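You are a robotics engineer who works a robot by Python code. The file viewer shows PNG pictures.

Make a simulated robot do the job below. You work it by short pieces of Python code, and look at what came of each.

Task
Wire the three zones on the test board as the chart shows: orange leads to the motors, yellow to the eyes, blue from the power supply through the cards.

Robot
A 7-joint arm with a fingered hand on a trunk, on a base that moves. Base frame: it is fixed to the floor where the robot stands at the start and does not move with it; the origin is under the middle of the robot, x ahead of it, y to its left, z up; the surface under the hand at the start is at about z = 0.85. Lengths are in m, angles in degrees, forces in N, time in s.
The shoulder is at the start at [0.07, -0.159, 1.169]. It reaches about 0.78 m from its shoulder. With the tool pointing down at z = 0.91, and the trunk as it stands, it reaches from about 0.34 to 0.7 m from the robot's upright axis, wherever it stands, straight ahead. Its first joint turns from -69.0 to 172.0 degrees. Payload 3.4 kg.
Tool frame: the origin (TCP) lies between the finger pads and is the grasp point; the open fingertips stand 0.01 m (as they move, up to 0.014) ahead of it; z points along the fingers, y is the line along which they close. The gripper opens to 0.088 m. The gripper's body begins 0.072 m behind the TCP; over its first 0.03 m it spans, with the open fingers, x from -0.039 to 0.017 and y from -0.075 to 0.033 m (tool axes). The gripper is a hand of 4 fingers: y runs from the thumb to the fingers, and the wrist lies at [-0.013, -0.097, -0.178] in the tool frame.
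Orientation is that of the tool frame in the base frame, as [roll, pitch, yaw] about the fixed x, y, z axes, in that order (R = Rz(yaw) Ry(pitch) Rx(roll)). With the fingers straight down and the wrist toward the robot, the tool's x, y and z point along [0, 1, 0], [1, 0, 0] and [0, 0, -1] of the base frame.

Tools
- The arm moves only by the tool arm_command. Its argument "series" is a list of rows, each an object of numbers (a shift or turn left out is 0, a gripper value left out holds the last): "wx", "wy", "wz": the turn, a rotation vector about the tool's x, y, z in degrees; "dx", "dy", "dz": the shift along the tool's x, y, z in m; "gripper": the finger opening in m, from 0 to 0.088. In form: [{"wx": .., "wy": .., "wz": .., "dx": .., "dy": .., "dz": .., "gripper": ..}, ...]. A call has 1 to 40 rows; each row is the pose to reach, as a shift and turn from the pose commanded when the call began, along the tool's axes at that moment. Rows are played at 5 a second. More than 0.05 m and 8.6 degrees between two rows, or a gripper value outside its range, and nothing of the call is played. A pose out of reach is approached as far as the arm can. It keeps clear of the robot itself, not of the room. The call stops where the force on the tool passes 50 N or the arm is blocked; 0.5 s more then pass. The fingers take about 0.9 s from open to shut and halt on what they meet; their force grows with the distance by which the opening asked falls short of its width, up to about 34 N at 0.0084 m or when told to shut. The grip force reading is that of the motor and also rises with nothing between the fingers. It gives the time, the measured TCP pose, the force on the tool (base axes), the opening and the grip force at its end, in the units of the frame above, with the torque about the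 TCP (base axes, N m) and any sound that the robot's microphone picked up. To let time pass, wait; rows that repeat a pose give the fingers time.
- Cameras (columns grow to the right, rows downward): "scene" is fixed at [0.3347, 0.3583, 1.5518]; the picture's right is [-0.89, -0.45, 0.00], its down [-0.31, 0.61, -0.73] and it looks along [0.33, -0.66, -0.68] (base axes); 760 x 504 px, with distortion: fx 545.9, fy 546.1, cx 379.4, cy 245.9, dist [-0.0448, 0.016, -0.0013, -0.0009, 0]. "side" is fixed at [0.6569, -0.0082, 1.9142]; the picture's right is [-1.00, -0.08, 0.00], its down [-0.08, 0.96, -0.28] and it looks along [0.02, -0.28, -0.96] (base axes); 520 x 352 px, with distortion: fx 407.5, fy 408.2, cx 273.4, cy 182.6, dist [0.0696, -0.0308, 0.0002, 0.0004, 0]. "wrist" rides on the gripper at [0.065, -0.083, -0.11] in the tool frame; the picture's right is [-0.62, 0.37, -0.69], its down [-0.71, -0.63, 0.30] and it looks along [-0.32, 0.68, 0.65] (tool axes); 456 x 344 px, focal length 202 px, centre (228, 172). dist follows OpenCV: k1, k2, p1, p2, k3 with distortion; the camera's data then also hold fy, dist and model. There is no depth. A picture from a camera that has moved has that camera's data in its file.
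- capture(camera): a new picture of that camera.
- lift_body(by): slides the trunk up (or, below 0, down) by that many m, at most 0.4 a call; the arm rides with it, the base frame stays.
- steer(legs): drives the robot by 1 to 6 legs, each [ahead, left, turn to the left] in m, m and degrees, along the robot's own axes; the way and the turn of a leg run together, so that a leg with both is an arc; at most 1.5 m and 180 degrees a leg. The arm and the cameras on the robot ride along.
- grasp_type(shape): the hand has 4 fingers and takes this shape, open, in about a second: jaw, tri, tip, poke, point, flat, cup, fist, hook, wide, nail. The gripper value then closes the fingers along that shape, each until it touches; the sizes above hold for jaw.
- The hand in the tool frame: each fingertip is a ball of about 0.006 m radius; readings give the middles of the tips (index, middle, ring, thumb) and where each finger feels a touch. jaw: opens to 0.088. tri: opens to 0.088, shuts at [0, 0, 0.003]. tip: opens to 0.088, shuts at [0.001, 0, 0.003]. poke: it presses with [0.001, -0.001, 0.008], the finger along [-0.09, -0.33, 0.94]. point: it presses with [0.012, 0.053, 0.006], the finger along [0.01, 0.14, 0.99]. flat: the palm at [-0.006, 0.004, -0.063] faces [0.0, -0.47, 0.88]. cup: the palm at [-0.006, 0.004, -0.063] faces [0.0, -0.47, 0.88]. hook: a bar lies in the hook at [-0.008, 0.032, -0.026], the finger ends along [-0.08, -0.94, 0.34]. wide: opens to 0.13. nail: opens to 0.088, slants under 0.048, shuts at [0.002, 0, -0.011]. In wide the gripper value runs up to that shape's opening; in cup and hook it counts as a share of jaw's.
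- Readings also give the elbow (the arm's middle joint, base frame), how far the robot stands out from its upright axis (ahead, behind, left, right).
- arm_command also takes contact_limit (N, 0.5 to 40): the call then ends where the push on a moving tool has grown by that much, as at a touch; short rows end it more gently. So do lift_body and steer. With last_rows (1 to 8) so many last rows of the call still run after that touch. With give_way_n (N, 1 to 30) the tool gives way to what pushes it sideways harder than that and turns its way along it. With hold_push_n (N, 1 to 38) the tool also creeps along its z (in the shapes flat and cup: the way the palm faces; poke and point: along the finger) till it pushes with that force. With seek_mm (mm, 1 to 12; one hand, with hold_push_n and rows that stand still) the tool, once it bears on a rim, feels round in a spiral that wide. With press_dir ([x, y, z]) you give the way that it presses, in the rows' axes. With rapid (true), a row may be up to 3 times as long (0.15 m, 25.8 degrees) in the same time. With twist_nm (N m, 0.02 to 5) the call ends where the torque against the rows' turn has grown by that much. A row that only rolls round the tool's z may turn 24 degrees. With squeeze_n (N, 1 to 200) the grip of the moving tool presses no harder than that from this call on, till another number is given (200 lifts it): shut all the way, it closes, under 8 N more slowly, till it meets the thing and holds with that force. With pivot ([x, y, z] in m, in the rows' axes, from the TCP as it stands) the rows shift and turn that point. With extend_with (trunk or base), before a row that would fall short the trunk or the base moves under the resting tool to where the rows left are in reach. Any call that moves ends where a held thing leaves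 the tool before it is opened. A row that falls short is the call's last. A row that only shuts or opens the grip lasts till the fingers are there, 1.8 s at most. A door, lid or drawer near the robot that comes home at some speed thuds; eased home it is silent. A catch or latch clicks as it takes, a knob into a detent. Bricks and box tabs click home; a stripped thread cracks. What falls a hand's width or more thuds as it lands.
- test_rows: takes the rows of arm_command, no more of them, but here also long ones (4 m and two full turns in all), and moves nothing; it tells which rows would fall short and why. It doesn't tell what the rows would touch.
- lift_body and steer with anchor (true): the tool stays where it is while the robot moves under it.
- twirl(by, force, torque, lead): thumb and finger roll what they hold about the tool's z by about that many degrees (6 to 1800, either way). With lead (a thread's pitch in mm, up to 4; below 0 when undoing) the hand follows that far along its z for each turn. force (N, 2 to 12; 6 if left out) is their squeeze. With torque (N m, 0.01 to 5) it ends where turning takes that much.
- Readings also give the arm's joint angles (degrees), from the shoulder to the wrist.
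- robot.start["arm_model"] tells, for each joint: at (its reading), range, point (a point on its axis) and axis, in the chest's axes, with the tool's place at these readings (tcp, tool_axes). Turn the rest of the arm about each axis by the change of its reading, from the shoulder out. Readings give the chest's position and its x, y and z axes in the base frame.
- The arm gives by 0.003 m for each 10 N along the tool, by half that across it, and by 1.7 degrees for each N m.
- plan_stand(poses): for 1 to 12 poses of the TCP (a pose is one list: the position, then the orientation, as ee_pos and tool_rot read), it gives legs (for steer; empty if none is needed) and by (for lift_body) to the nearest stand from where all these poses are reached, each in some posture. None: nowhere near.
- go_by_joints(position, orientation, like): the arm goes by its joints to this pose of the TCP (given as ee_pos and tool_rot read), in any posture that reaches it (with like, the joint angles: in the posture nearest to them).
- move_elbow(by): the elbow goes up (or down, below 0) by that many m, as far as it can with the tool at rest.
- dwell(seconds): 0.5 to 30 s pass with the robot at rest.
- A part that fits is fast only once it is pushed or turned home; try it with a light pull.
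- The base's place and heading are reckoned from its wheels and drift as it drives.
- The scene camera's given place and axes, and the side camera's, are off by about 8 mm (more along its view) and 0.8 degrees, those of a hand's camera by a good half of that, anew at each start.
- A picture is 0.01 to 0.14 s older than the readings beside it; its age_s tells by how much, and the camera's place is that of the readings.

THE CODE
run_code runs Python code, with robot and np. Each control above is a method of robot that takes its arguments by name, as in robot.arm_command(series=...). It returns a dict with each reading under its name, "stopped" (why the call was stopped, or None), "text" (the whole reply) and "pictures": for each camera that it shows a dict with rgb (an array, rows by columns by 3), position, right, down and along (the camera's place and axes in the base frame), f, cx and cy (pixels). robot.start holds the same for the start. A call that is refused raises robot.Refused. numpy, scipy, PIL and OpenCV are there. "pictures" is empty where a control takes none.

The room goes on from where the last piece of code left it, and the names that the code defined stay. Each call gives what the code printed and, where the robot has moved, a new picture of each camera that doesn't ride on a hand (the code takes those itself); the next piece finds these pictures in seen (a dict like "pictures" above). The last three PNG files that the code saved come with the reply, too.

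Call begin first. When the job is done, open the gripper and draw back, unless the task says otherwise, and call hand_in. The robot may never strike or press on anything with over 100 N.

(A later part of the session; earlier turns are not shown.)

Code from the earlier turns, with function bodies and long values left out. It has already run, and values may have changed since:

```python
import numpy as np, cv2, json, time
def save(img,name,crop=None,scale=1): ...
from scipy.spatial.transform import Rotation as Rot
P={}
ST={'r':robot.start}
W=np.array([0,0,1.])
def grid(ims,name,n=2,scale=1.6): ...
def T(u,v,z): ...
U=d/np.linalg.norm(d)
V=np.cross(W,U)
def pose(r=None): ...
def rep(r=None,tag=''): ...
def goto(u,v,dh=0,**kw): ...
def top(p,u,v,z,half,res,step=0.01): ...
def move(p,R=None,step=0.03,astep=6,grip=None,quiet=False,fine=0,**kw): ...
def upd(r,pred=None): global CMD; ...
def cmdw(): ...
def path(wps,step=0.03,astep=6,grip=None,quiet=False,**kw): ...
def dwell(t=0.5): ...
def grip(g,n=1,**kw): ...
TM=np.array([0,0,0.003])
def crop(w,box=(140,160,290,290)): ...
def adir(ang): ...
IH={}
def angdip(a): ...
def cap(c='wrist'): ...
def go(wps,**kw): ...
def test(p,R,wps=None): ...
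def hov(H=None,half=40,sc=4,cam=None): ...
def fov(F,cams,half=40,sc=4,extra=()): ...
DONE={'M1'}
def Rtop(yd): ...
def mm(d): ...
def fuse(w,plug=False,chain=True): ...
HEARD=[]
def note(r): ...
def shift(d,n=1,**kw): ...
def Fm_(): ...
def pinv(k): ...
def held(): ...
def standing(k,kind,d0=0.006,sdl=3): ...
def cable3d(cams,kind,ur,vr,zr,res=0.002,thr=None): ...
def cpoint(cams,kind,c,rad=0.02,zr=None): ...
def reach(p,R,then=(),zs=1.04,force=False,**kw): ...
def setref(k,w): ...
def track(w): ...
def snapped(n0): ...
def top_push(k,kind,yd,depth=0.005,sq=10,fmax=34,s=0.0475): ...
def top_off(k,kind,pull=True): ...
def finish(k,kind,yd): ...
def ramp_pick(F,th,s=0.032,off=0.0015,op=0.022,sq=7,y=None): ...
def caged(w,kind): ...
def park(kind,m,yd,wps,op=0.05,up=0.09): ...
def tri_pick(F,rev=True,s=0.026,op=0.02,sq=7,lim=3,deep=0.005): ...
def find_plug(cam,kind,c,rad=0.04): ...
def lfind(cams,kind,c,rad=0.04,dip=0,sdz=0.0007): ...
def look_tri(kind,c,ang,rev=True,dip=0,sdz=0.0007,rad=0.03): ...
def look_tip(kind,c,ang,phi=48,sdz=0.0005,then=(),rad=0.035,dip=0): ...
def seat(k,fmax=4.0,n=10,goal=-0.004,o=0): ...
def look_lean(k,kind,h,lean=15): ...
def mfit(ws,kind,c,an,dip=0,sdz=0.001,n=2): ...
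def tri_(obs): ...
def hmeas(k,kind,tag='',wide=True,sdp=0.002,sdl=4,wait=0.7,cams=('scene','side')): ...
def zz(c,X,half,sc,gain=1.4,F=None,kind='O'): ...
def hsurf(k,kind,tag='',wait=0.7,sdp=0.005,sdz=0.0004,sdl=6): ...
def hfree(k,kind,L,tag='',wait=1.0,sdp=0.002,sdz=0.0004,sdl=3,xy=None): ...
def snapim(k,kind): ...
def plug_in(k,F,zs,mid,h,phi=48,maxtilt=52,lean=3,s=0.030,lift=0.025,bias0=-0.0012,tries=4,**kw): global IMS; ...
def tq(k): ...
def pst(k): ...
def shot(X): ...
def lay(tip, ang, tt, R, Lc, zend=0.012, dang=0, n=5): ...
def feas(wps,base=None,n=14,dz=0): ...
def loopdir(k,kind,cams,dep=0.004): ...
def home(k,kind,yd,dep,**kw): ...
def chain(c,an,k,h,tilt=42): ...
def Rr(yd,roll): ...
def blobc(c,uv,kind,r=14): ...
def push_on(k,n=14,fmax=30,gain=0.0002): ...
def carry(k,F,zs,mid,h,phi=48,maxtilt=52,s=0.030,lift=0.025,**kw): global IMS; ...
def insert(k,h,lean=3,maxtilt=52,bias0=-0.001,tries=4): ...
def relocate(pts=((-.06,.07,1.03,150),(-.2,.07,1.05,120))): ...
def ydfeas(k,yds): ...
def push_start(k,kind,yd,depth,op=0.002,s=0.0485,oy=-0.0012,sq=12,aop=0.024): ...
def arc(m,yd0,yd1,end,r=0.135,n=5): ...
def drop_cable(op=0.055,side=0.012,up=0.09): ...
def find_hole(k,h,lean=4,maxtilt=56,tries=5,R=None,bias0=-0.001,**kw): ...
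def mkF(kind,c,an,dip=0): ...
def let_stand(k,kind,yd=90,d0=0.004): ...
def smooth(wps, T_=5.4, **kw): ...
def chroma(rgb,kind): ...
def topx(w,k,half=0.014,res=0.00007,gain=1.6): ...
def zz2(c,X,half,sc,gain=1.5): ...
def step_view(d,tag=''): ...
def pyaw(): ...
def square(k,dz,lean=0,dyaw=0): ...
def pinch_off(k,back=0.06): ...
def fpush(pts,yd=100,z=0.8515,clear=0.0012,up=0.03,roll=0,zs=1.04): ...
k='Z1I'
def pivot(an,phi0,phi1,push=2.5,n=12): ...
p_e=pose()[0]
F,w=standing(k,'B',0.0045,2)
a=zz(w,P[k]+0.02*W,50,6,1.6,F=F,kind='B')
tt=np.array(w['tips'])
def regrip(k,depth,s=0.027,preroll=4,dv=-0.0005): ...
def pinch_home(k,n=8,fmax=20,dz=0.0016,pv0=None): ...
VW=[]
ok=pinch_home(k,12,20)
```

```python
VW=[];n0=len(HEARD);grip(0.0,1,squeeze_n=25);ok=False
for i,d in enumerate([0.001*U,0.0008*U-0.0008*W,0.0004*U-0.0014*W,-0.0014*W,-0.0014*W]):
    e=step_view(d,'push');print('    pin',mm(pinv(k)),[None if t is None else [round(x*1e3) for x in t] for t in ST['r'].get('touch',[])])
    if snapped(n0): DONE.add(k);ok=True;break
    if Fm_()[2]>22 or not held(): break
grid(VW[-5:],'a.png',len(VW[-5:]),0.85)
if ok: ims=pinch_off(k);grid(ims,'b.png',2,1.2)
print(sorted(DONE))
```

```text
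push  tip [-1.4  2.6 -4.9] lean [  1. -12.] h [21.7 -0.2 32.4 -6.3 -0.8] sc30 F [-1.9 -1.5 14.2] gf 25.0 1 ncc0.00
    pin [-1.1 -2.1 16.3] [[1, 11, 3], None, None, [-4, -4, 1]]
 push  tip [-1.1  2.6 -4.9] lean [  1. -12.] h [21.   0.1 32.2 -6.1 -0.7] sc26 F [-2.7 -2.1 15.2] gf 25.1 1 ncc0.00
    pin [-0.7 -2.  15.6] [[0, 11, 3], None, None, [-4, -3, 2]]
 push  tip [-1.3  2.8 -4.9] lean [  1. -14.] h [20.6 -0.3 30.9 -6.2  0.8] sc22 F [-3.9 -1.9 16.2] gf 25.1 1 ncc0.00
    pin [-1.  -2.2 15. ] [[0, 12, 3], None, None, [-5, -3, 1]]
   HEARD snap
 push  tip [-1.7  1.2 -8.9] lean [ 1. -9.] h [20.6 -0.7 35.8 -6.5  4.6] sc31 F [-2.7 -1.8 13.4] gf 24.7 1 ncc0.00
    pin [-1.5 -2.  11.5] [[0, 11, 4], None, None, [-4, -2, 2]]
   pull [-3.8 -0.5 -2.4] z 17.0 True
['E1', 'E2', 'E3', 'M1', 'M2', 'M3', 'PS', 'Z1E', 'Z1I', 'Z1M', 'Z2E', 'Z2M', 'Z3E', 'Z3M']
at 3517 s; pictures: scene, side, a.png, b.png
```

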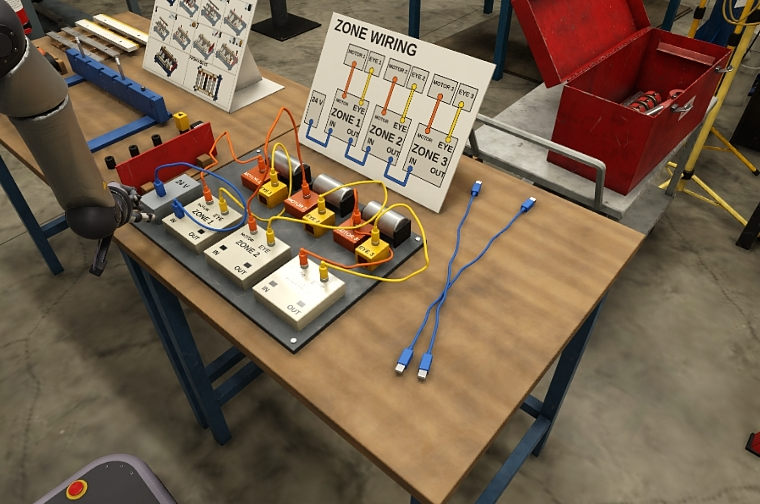

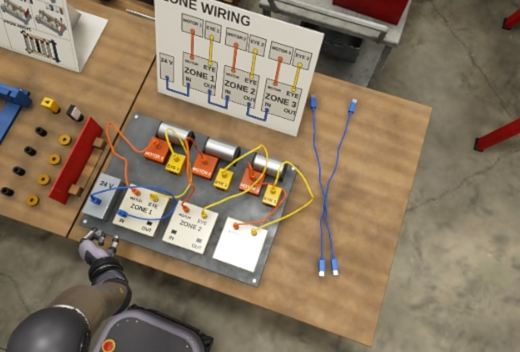

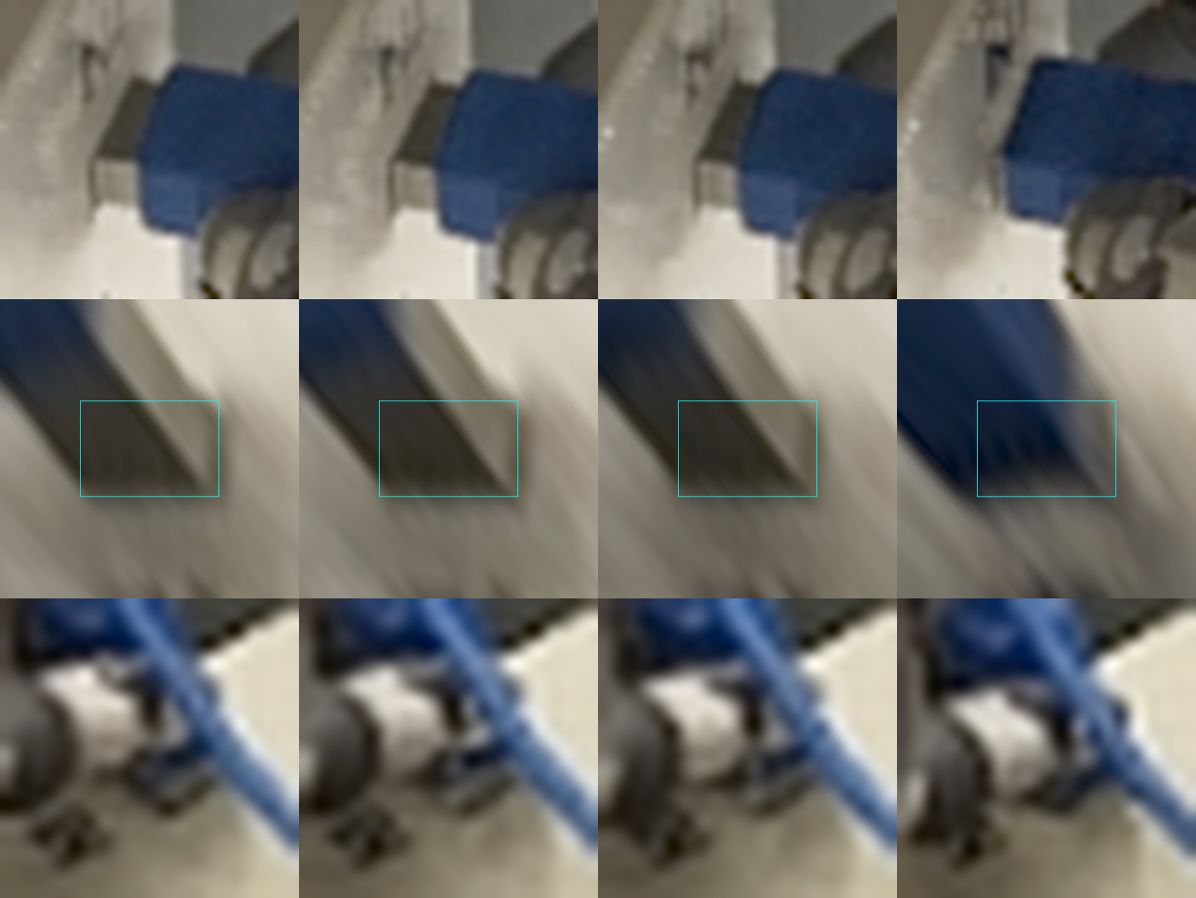

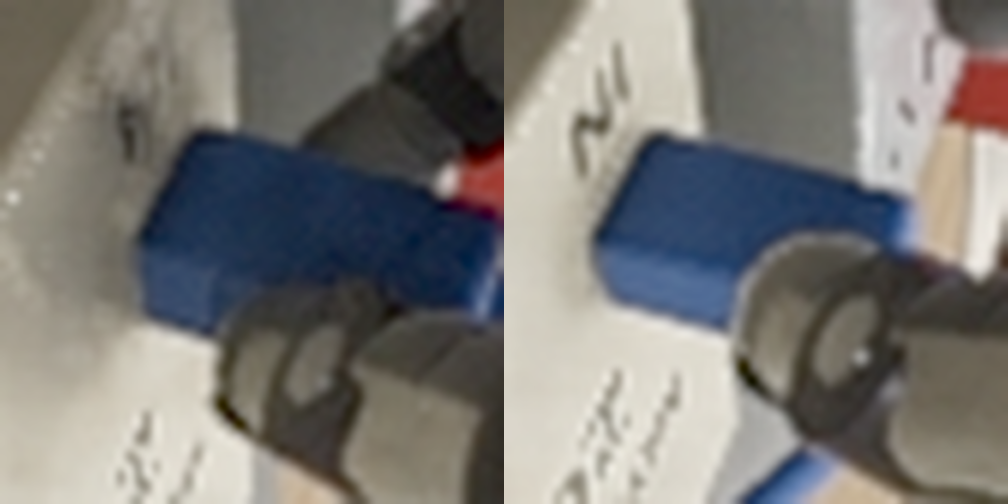

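```python
w1=fuse(cap(),chain=False);p,R=cmdw();go([(T(-.36,-.04,1.02),R),(T(-.30,-.03,1.08),Rtop(150))],quiet=True);upd(robot.grasp_type(shape='tri'));grip(0.03,1);dwell(0.5);w2=fuse(cap(),chain=False);s=cap('scene');sd=cap('side')
def follow(cams,kind,p,d,n=30,st=0.015,thr=0.25):
    p=np.array(p,float);d=np.array(d,float);d/=np.linalg.norm(d);tr=[p]
    G,S=cable3d(cams,kind,(p[0]-.12,p[0]+.2),(p[1]-.12,p[1]+.16),(.86,1.14),0.003)
    for i in range(n):
        r=G-p;L=np.linalg.norm(r,axis=1);m=(L>st*.85)&(L<st*1.15)&((r@d)/np.maximum(L,1e-9)>(-0.3 if i==0 else 0.55))
        sc=S[m]+0.25*(r[m]@d)/L[m];j=sc.argmax()
        if S[m][j]<thr: break
        q=G[m][j];d=(q-p)/np.linalg.norm(q-p);p=q;tr.append(p)
    return np.array(tr)
tr=follow([s,sd,w2],'B',(-.365,.046,.931),(1,0,-.2));print(np.round(tr,3))
save(s['rgb'],'a.png',(130,130,310,290),5);save(w2['rgb'],'b.png',None,1.7)
```

```text
[[-0.365  0.046  0.931]
 [-0.35   0.043  0.926]
 [-0.344  0.046  0.914]]
at 3524 s; pictures: scene, side, a.png, b.png
```

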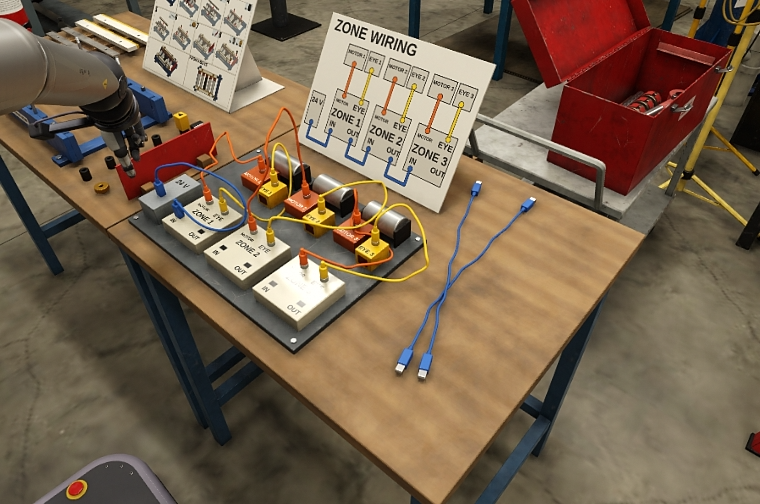

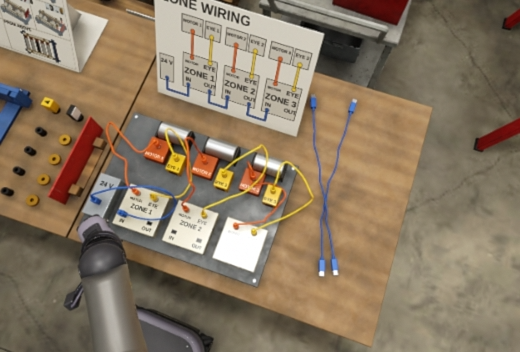

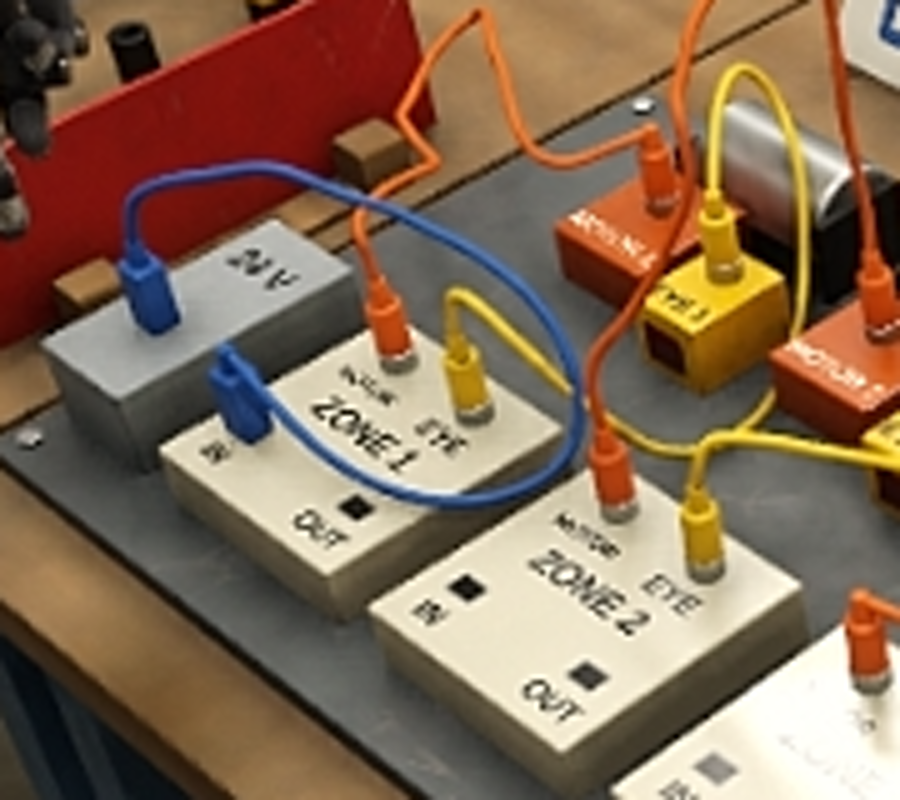

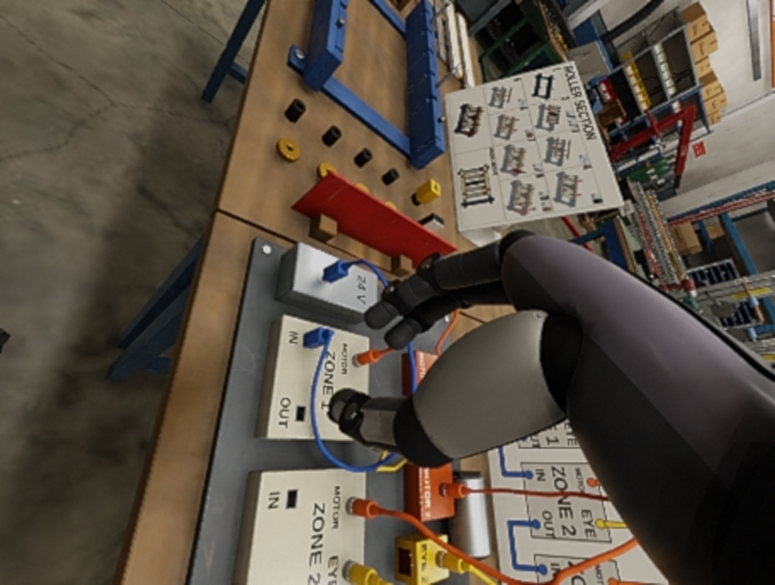

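```python
for u in (-.42,-.39,-.36,-.33,-.31,-.29,-.275,-.26,-.25,-.24):
    G,S=cable3d([s,sd],'B',(u-.001,u+.001),(.0,.16),(.895,1.03),0.0015);o=[]
    for t in range(2):
        j=S.argmax();o.append((np.round(G[j][1:],3).tolist(),round(S[j],2)));S=np.where(np.linalg.norm(G-G[j],axis=1)<0.015,0,S)
    print(u,o)
save(top(sd,-.33,.08,.94,.13,.0003,0.02),'a.png')
```

```text
-0.42 [([0.048, 0.95], np.float32(1.05)), ([0.052, 0.967], np.float32(0.86))]
-0.39 [([0.081, 0.98], np.float32(0.77)), ([0.046, 0.989], np.float32(0.58))]
-0.36 [([0.045, 0.932], np.float32(0.93)), ([0.096, 0.98], np.float32(0.85))]
-0.33 [([0.116, 0.967], np.float32(0.61)), ([0.038, 1.027], np.float32(0.31))]
-0.31 [([0.12, 0.964], np.float32(0.75)), ([0.128, 0.95], np.float32(0.45))]
-0.29 [([0.126, 0.955], np.float32(0.75)), ([0.132, 0.94], np.float32(0.55))]
-0.275 [([0.132, 0.914], np.float32(0.76)), ([0.128, 0.944], np.float32(0.75))]
-0.26 [([0.078, 0.895], np.float32(0.75)), ([0.12, 0.896], np.float32(0.67))]
-0.25 [([0.116, 0.911], np.float32(0.87)), ([0.096, 0.899], np.float32(0.62))]
-0.24 [([0.111, 0.949], np.float32(0.79)), ([0.11, 0.964], np.float32(0.57))]
at 3524 s; pictures: a.png
```

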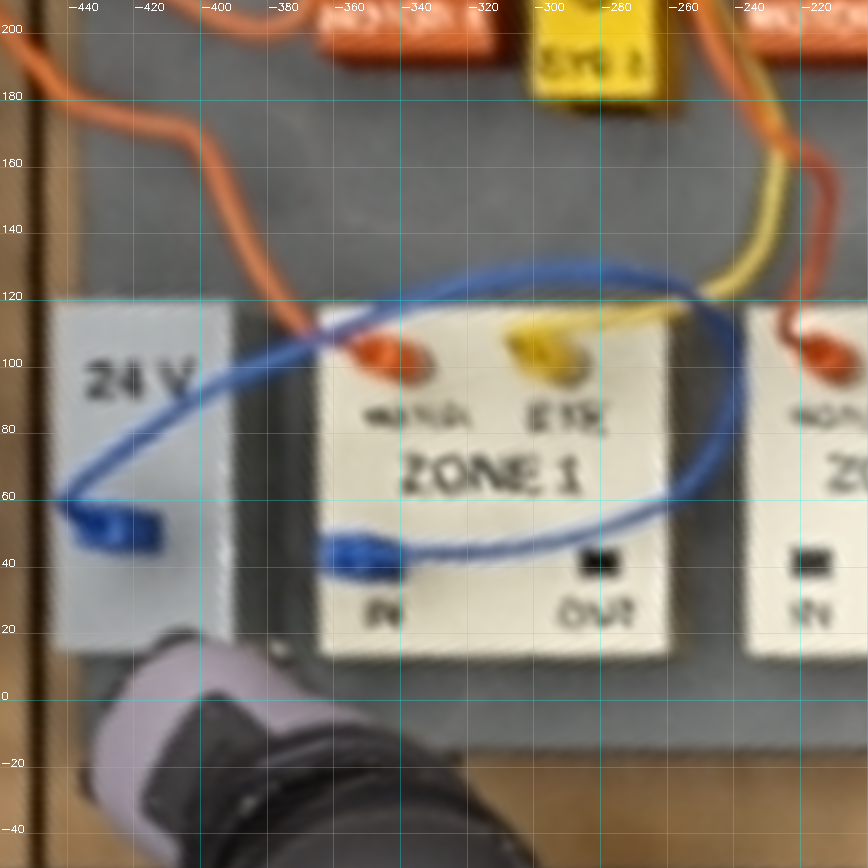

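```python
m=(-.292,.126,.956);R=Rtop(100)
wps=[(T(-.32,.115,1.02),Rtop(100)),(T(-.37,.13,1.07),Rtop(105)),(T(-.42,.17,1.05),Rtop(112)),(T(-.455,.19,1.0),Rtop(118))]
reach(T(-.31,.08,1.08),R,[(T(*m),R)]+wps,zs=1.1);go([(T(*m)+0.045*W,R)],quiet=True,grip=0.026);dwell(0.5);w=fuse(cap(),chain=False)
m2,t=cpoint([w,s,sd],'B',m,0.008,(.93,.98))
g=T(*m2)-0.004*W;r=move(g,R,step=0.005,contact_limit=2.5,quiet=True);w3=cap();r=grip(0.0,2,squeeze_n=9)
r=path([(g+0.025*W-0.008*U,R)],step=0.008,contact_limit=3,quiet=True);w4=cap()
grid([crop(x,(90,90,320,300)) for x in (w,w3,w4)],'a.png',3,2.1)
```

```text
cable at [-0.293   0.1255  0.9554] ang 45 slope -55 spread [0.8 4.2 6.9] max 0.76
at 3535 s; pictures: scene, side, a.png
```

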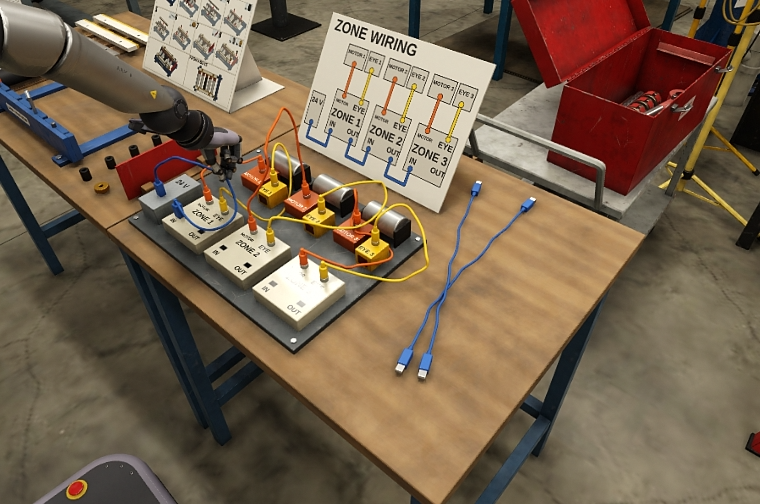

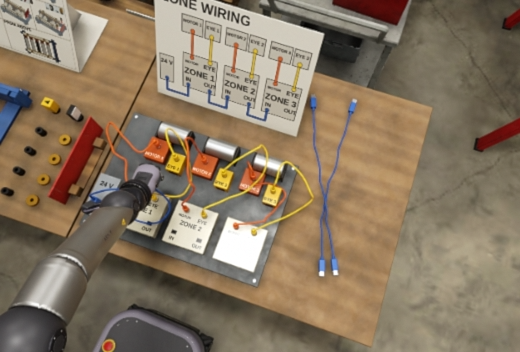

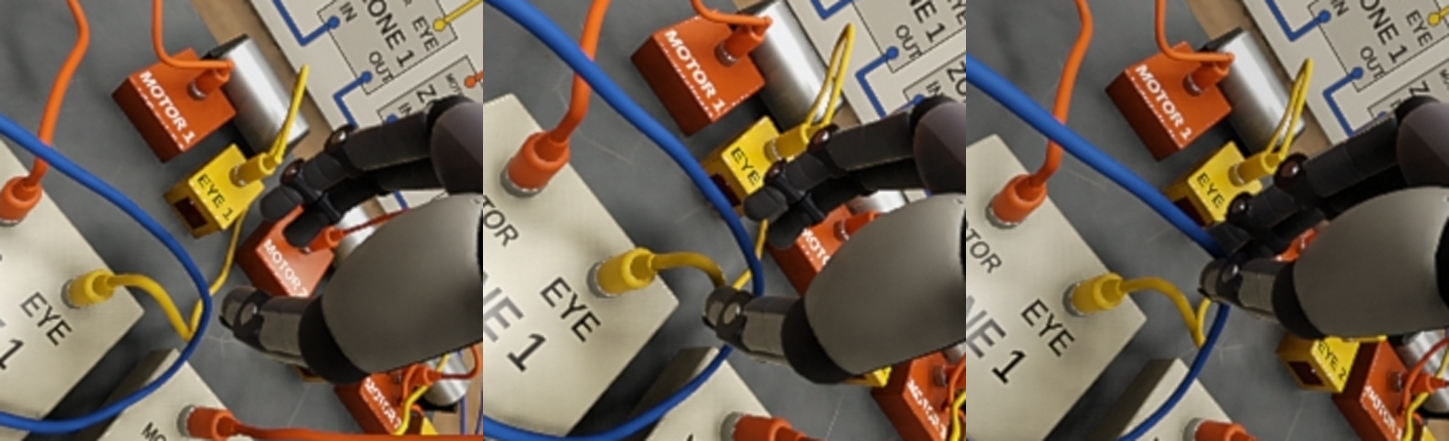

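```python
ims=[]
r=go(wps[:2],step=0.012,contact_limit=3.5);ims.append(cap('side')['rgb'][100:260,50:240])
if not r['stopped']:
    r=go(wps[2:],step=0.012,contact_limit=3.5);ims.append(cap('side')['rgb'][100:260,50:240]);dwell(2);w=cap();save(w['rgb'],'b.png',None,1.5)
grid(ims,'a.png',2,3.3)
```

```text
t 3540.0 uvz [-0.3706  0.1311  1.0702] Fuvw [-0.6 -0.  -0.4] w 0.0 gf 8.8 q [145 -15  20  83 -10 -22  15]   {}
 t 3545.8 uvz [-0.4538  0.1904  1.0005] Fuvw [0.5 0.2 0.7] w 0.0 gf 8.8 q [115 -21  24  45 -17 -33   5]   {}
at 3548 s; pictures: scene, side, b.png, a.png
```

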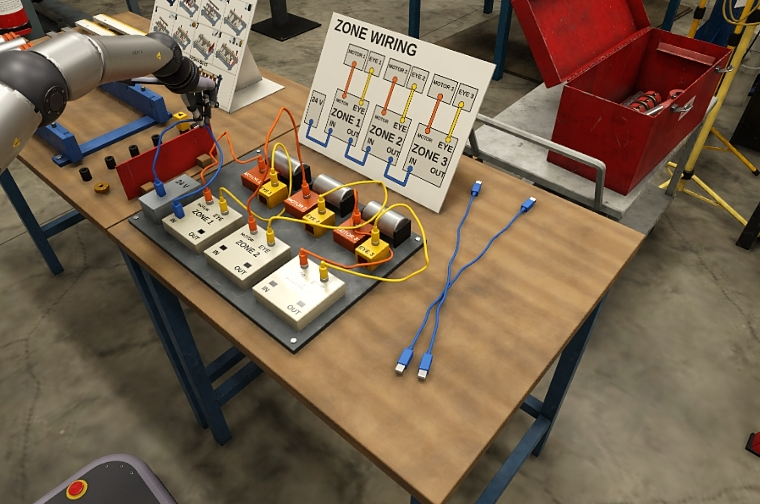

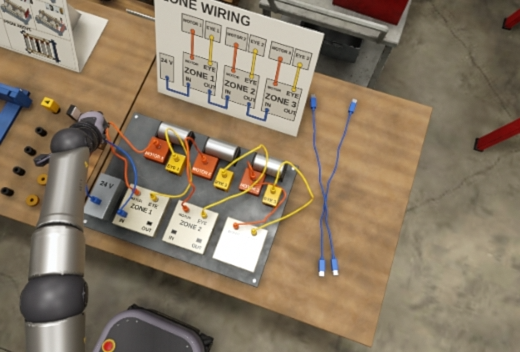

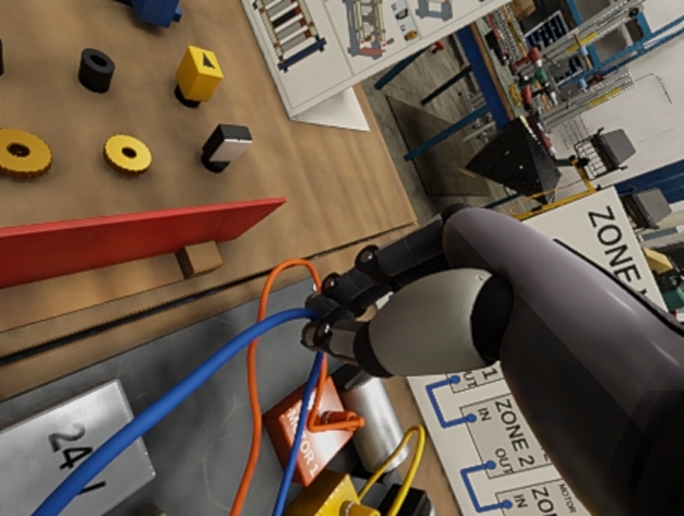

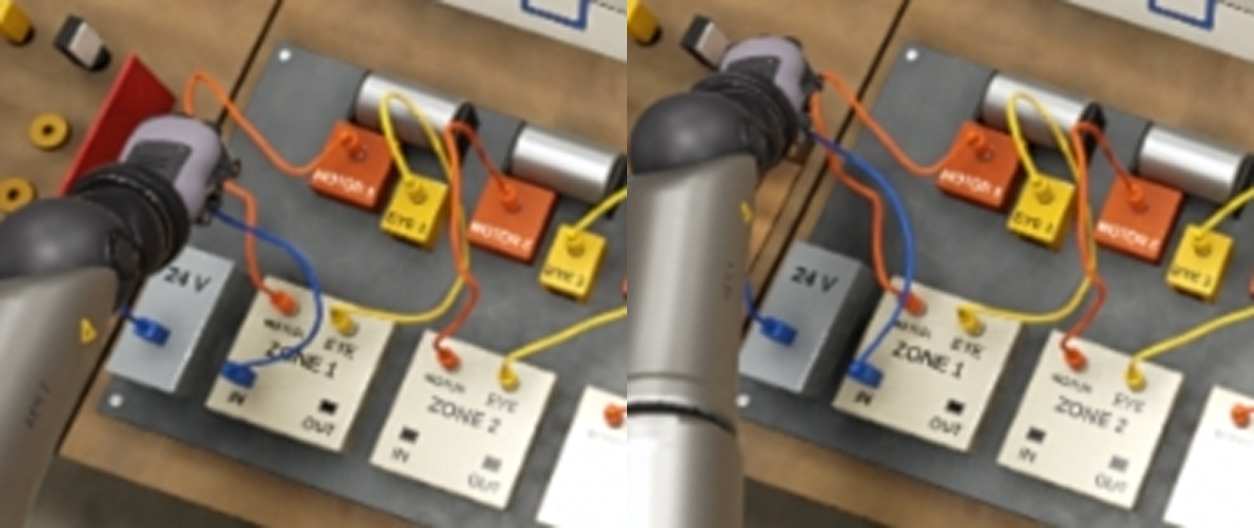

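```python
go([(T(-.465,.175,.965),Rtop(118))],step=0.012,contact_limit=3);dwell(2);note(grip(0.05,4));dwell(0.5);w1=cap();shift(0.05*W,5);shift(0.07*W,5);dwell(1);w=cap();s=cap('scene')
grid([w1['rgb'],w['rgb']],'b.png',2,1.3);save(s['rgb'],'a.png',(110,90,310,290),4)
```

```text
t 3549.8 uvz [-0.4642  0.1756  0.9666] Fuvw [ 0.4  0.2 -0.5] w 0.0 gf 9.0 q [114 -21  26  51 -27 -26  13]   {}
at 3558 s; pictures: scene, side, b.png, a.png
```

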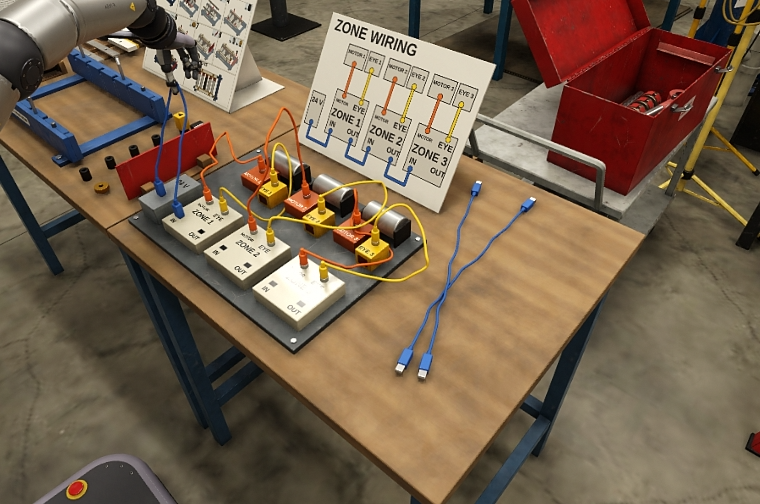

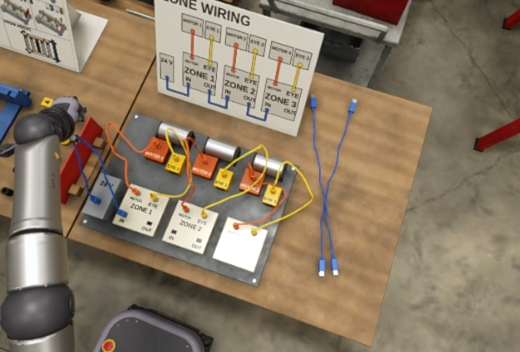

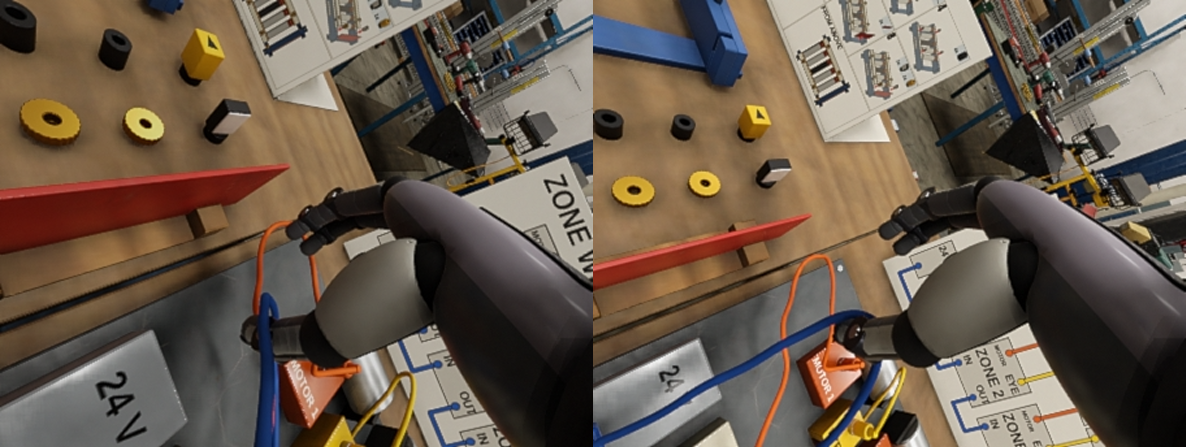

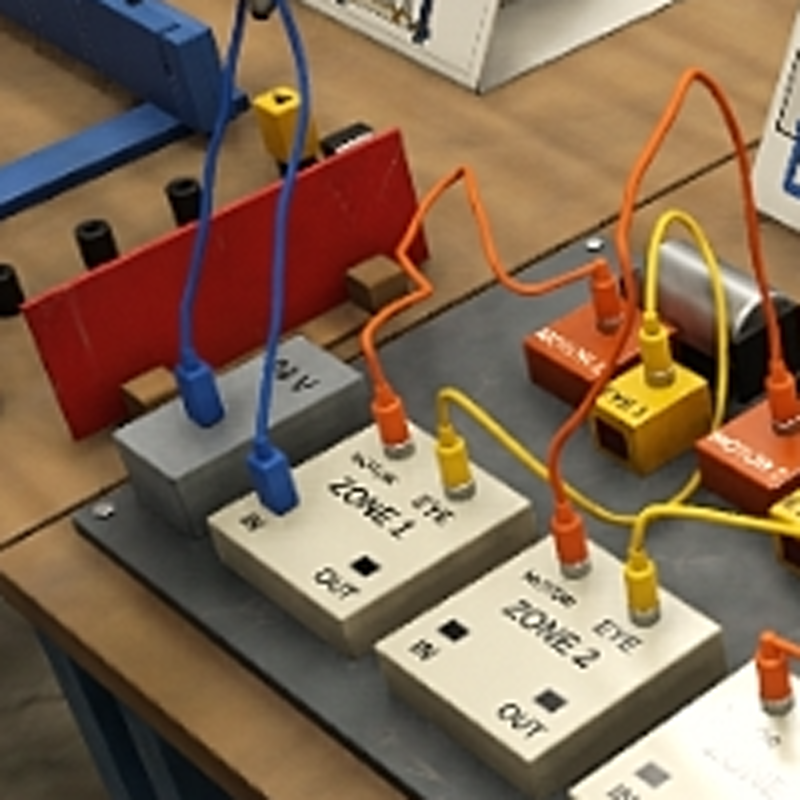

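```python
rep();p,R=cmdw();go([(T(-.46,.16,1.04),Rtop(118))],step=0.012,quiet=True);note(grip(0.085,4));dwell(0.5);w1=cap()
wp=[(T(-.46,.155,1.045),Rr(118,-18))];t=test(None,None,wp);print(t)
if t.startswith('every'): go(wp,step=0.012,quiet=True)
dwell(0.5);w2=cap();r=shift(0.025*W-0.01*adir(118),4,contact_limit=2);dwell(1);w3=cap();rep()
grid([w1['rgb'],w2['rgb'],w3['rgb']],'b.png',3,1.1);s=cap('scene');save(s['rgb'],'a.png',(110,50,310,250),4)
```

```text
t 3558.2 uvz [-0.4661  0.1753  1.0854] Fuvw [ 0.3 -1.5 -2.9] w 0.0492 gf 0.0 q [124 -18  32  46 -23 -41   9]   {'mean force': [0.15, 1.72, -2.47]}
would fall short: row 3 (row 3: the arm would meet the robot's body; short by 0.002 m and 6.0 degrees; no clear posture reaches the last pose from here; it does with the base 0.1 m ahead and 0.0 to the left; it does with the tool turned by [-14.0, -4.0, 0.0] degrees about the base axes; with extend_with the robot looks for a place from which the rows are in reach)
 t 3565.0 uvz [-0.4543  0.1506  1.0646] Fuvw [0.7 0.1 0.2] w 0.0821 gf 0.0 q [130 -15  33  62 -26 -32  14]   {'mean force': [-0.12, 0.21, -0.1]}
at 3565 s; pictures: scene, side, b.png, a.png
```

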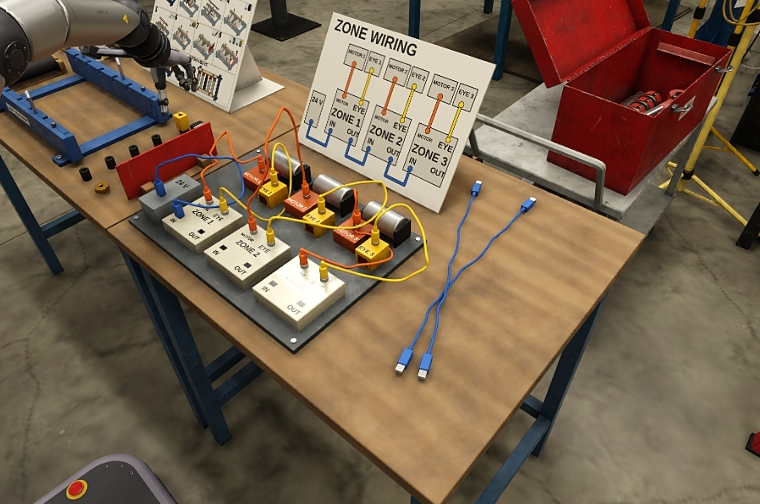

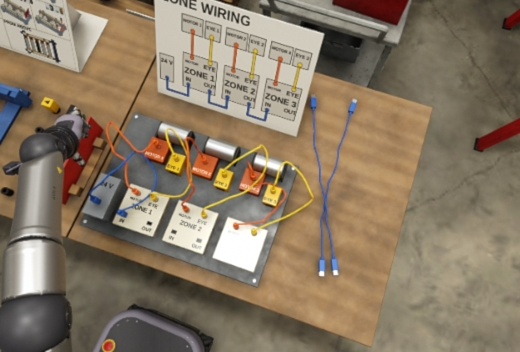

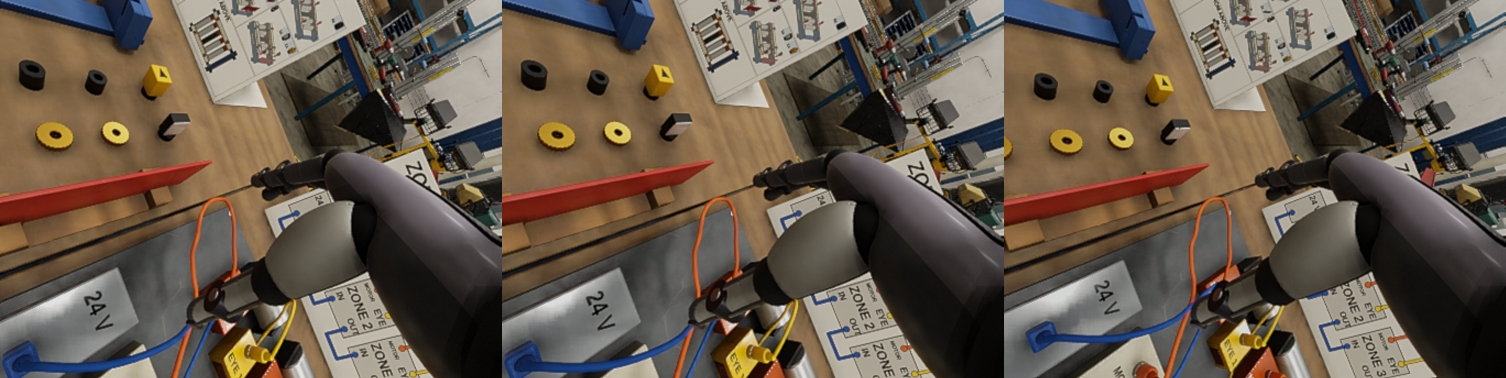

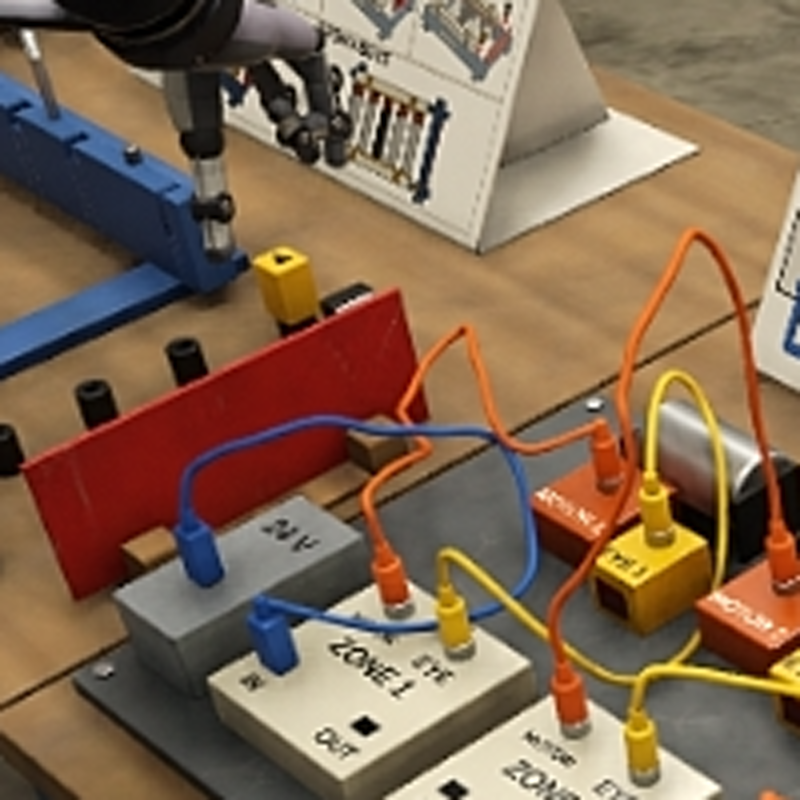

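```python
go([(T(-.44,.10,1.14),Rtop(118)),(T(-.36,-.03,1.17),Rtop(130))],quiet=True,grip=0.02)
s=cap('scene');sd=cap('side');Fa=lfind([s,sd],'B',(.183,.103,.857),0.012);Fb=lfind([s,sd],'B',(.153,.09,.857),0.012)
save(top(s,.115,.235,.855,.04,.0001,0.02),'a.png')
g=Fa['c'];R=Rtop(angdip(Fa['a'])[0]-90)
up=[(T(.19,.10,.92),Rr(185,0)),(T(.2,.12,1.0),Rr(145,5)),(T(.2,.16,1.12),Rr(105,22)),(T(.195,.2,1.25),Rr(100,30)),(T(.18,.17,1.36),Rr(100,30))]
dn=[(T(.01,-.01,1.34),Rr(100,30)),(T(.05,.04,1.29),Rr(100,30)),(T(-.1,.04,1.22),Rr(100,24)),(T(-.23,.04,1.08),Rr(95,10)),(T(-.312,.04,.93),Rtop(90))]
for base in [(-.15,-.4),(-.2,-.4),(-.25,-.4),(-.2,-.36),(-.25,-.36),(-.3,-.38)]:
    print(base,'all',round(feas([(g+0.05*W,R),(g,R)]+up+dn,base,12)[0]),'Z1O',round(feas(chain((-.312,.04,.9),179,'Z1O',90),base,10)[0]),'Z2I',round(feas(chain((.06,.04,.86),-95,'Z2I',90),base,10)[0]))
```

```text
found [370.762   0.179   0.107 294.   ]
B centre [0.1802 0.1043 0.8584] ang/dip [-66.    3.6] y [-0.91 -0.41  0.08] sc 505 sg [0.3 0.3 0.5 0.7 2.  2. ]
found [362.692   0.15    0.095 288.   ]
B centre [0.1507 0.0911 0.8587] ang/dip [-73.3   4. ] y [-0.95 -0.29  0.11] sc 515 sg [0.3 0.3 0.5 0.7 1.8 2.3]
(-0.15, -0.4) all 2 Z1O 5 Z2I 10
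(-0.2, -0.4) all -9 Z1O 22 Z2I -9
(-0.25, -0.4) all -9 Z1O 18 Z2I -9
(-0.2, -0.36) all 3 Z1O 15 Z2I 8
(-0.25, -0.36) all -9 Z1O 9 Z2I 3
(-0.3, -0.38) all -9 Z1O 10 Z2I -9
at 3568 s; pictures: scene, side, a.png
```

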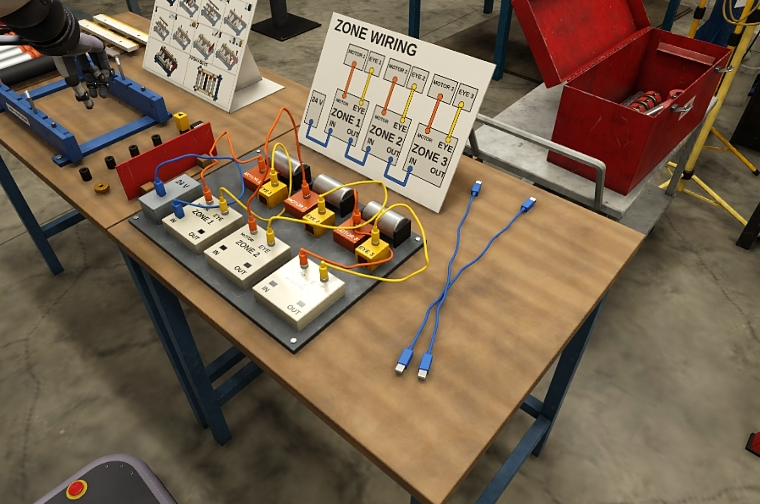

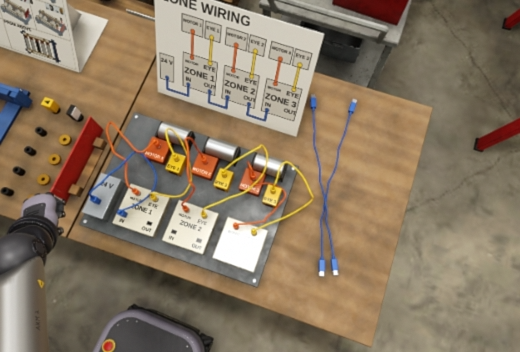

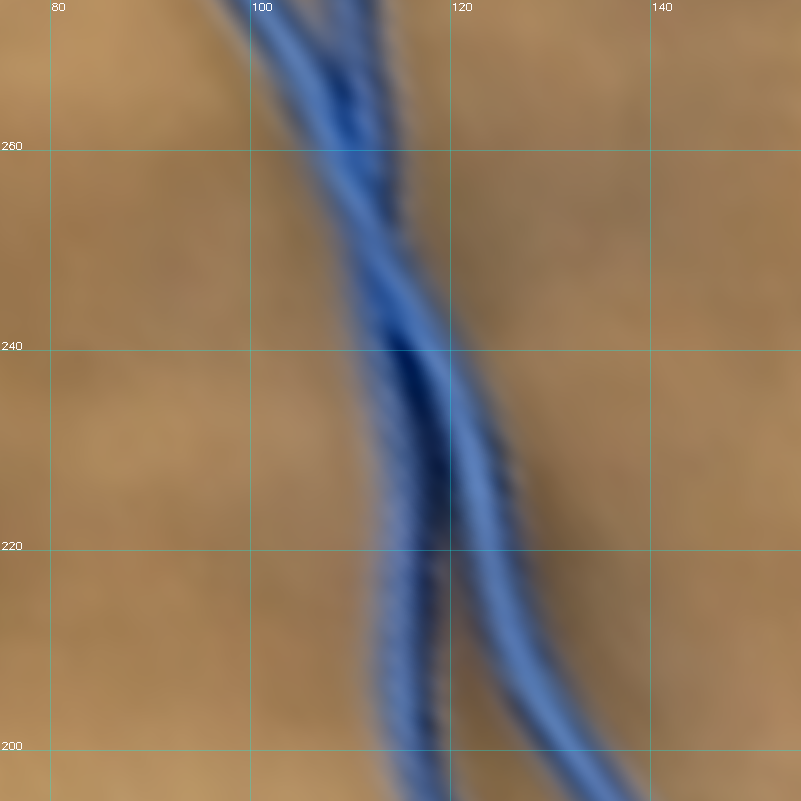

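```python
R=Rtop(198)
for base in [(-.1,-.38),(-.15,-.36),(-.15,-.4),(-.18,-.38),(-.2,-.35)]:
    print(base,'up',round(feas([(g+0.05*W,R),(g,R)]+up,base,12)[0]),'dn',round(feas(dn,base,12)[0]),'all',round(feas([(g+0.05*W,R),(g,R)]+up+dn,base,16)[0]),'Z1O',round(feas(chain((-.312,.04,.9),179,'Z1O',90),base,10)[0]))
```

```text
(-0.1, -0.38) up 19 dn 6 all 11 Z1O 24
(-0.15, -0.36) up 29 dn 6 all 6 Z1O 14
(-0.15, -0.4) up 22 dn 13 all 1 Z1O 11
(-0.18, -0.38) up 11 dn -9 all 8 Z1O 21
(-0.2, -0.35) up 2 dn -9 all 1 Z1O 13
at 3568 s; pictures: none, as the robot has not moved
```

```python
goto(-.12,-.385)
relocate(((-.17,-.01,1.05,135),(-.06,.02,1.04,150),(.05,.04,1.04,165)))
reach(g+0.09*W,R,[(g,R)]+up+dn,grip=0.02)
go([(g+0.05*W-0.018*R[:,0],R)],quiet=True);dwell(0.5);w=fuse(cap(),chain=False)
F=mfit([w],'B',(.180,.104,.8575),-66,sdz=0.0006);save(fov(F,[w]),'a.png',None,1.5);save(w['rgb'],'b.png',None,1.6)
R=Rtop(angdip(F['a'])[0]-90);print(test(None,None,[(g,R)]+up+dn)[:250])
```

```text
base [-0.1267 -0.3917  0.    ] -107.63772825209112 None
reloc 10 rms 0.25 d [ 4.3  2.5 -0.5] dyaw -0.28
base [-0.1248 -0.3895  0.    ] -107.91648582107676
B centre [0.181  0.104  0.8586] ang/dip [-66.7   2.5] y [-0.92 -0.39 -0.  ] sc 186 sg [0.4 0.2 0.6 0.9 1.7 1.9]
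every row is in reach
at 3579 s; pictures: scene, side, a.png, b.png
```

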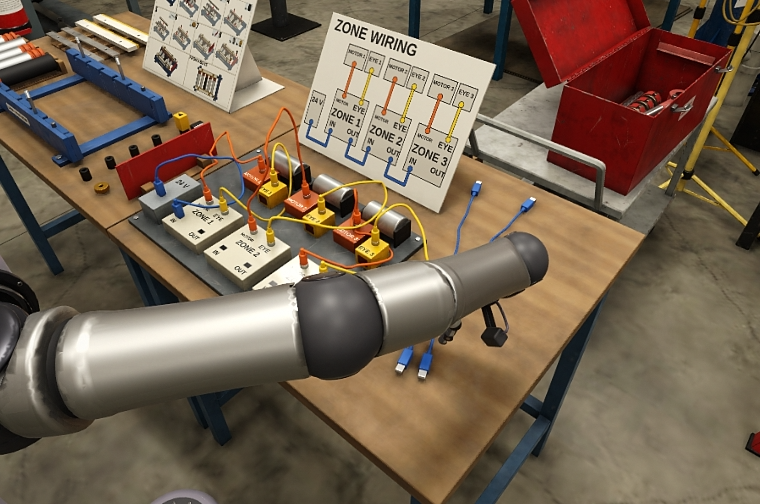

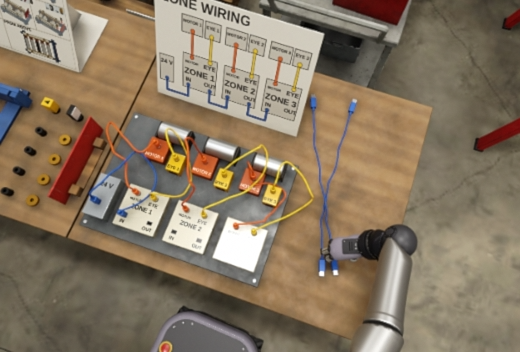

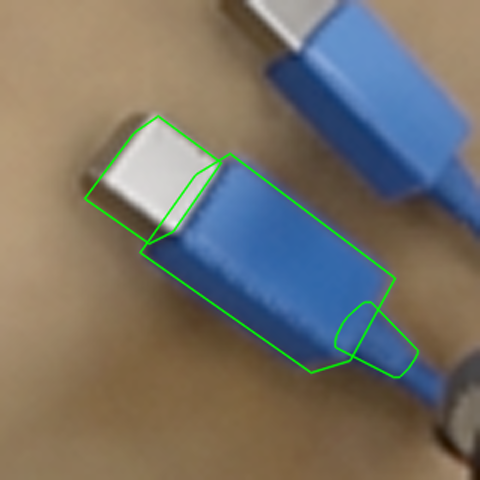

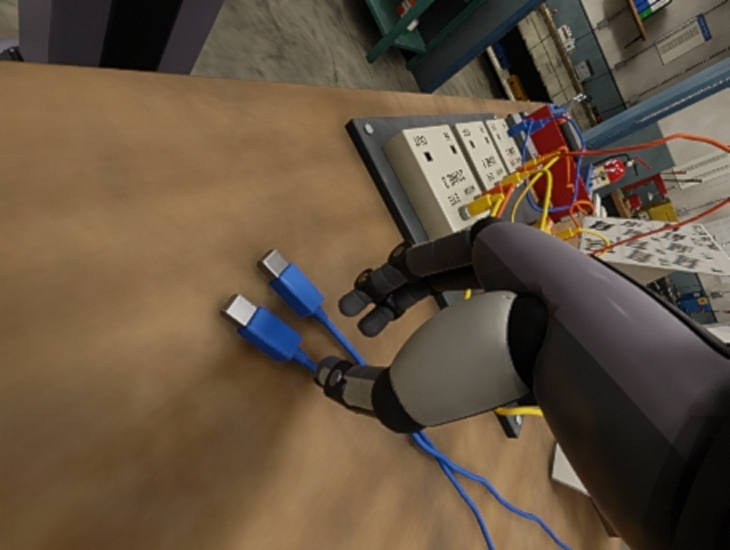

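```python
tri_pick(F,rev=False,s=0.027,op=0.019,sq=10)
print(held())
if held():
    go(up[:1],step=0.012,quiet=True);note(dwell(0.5));print(ST['r'].get('touch'))
    go(up[1:4],step=0.018,quiet=True);s0=cap('scene')
    go([(T(.17,.2,1.30),Rr(100,30))],step=0.008,quiet=True);dwell(1);s1=cap('scene');go([(T(.16,.2,1.335),Rr(100,30))],step=0.004,quiet=True);dwell(2);s=cap('scene');sd=cap('side');rep()
    grid([x['rgb'][150:400,370:600] for x in (s0,s1,s)],'a.png',3,2.1)
```

```text
down 5.3 [None, [-0.0087, 0.0248, 0.0018], None, None] [-1.0, -0.7, 3.1]
False
at 3584 s; pictures: scene, side
```

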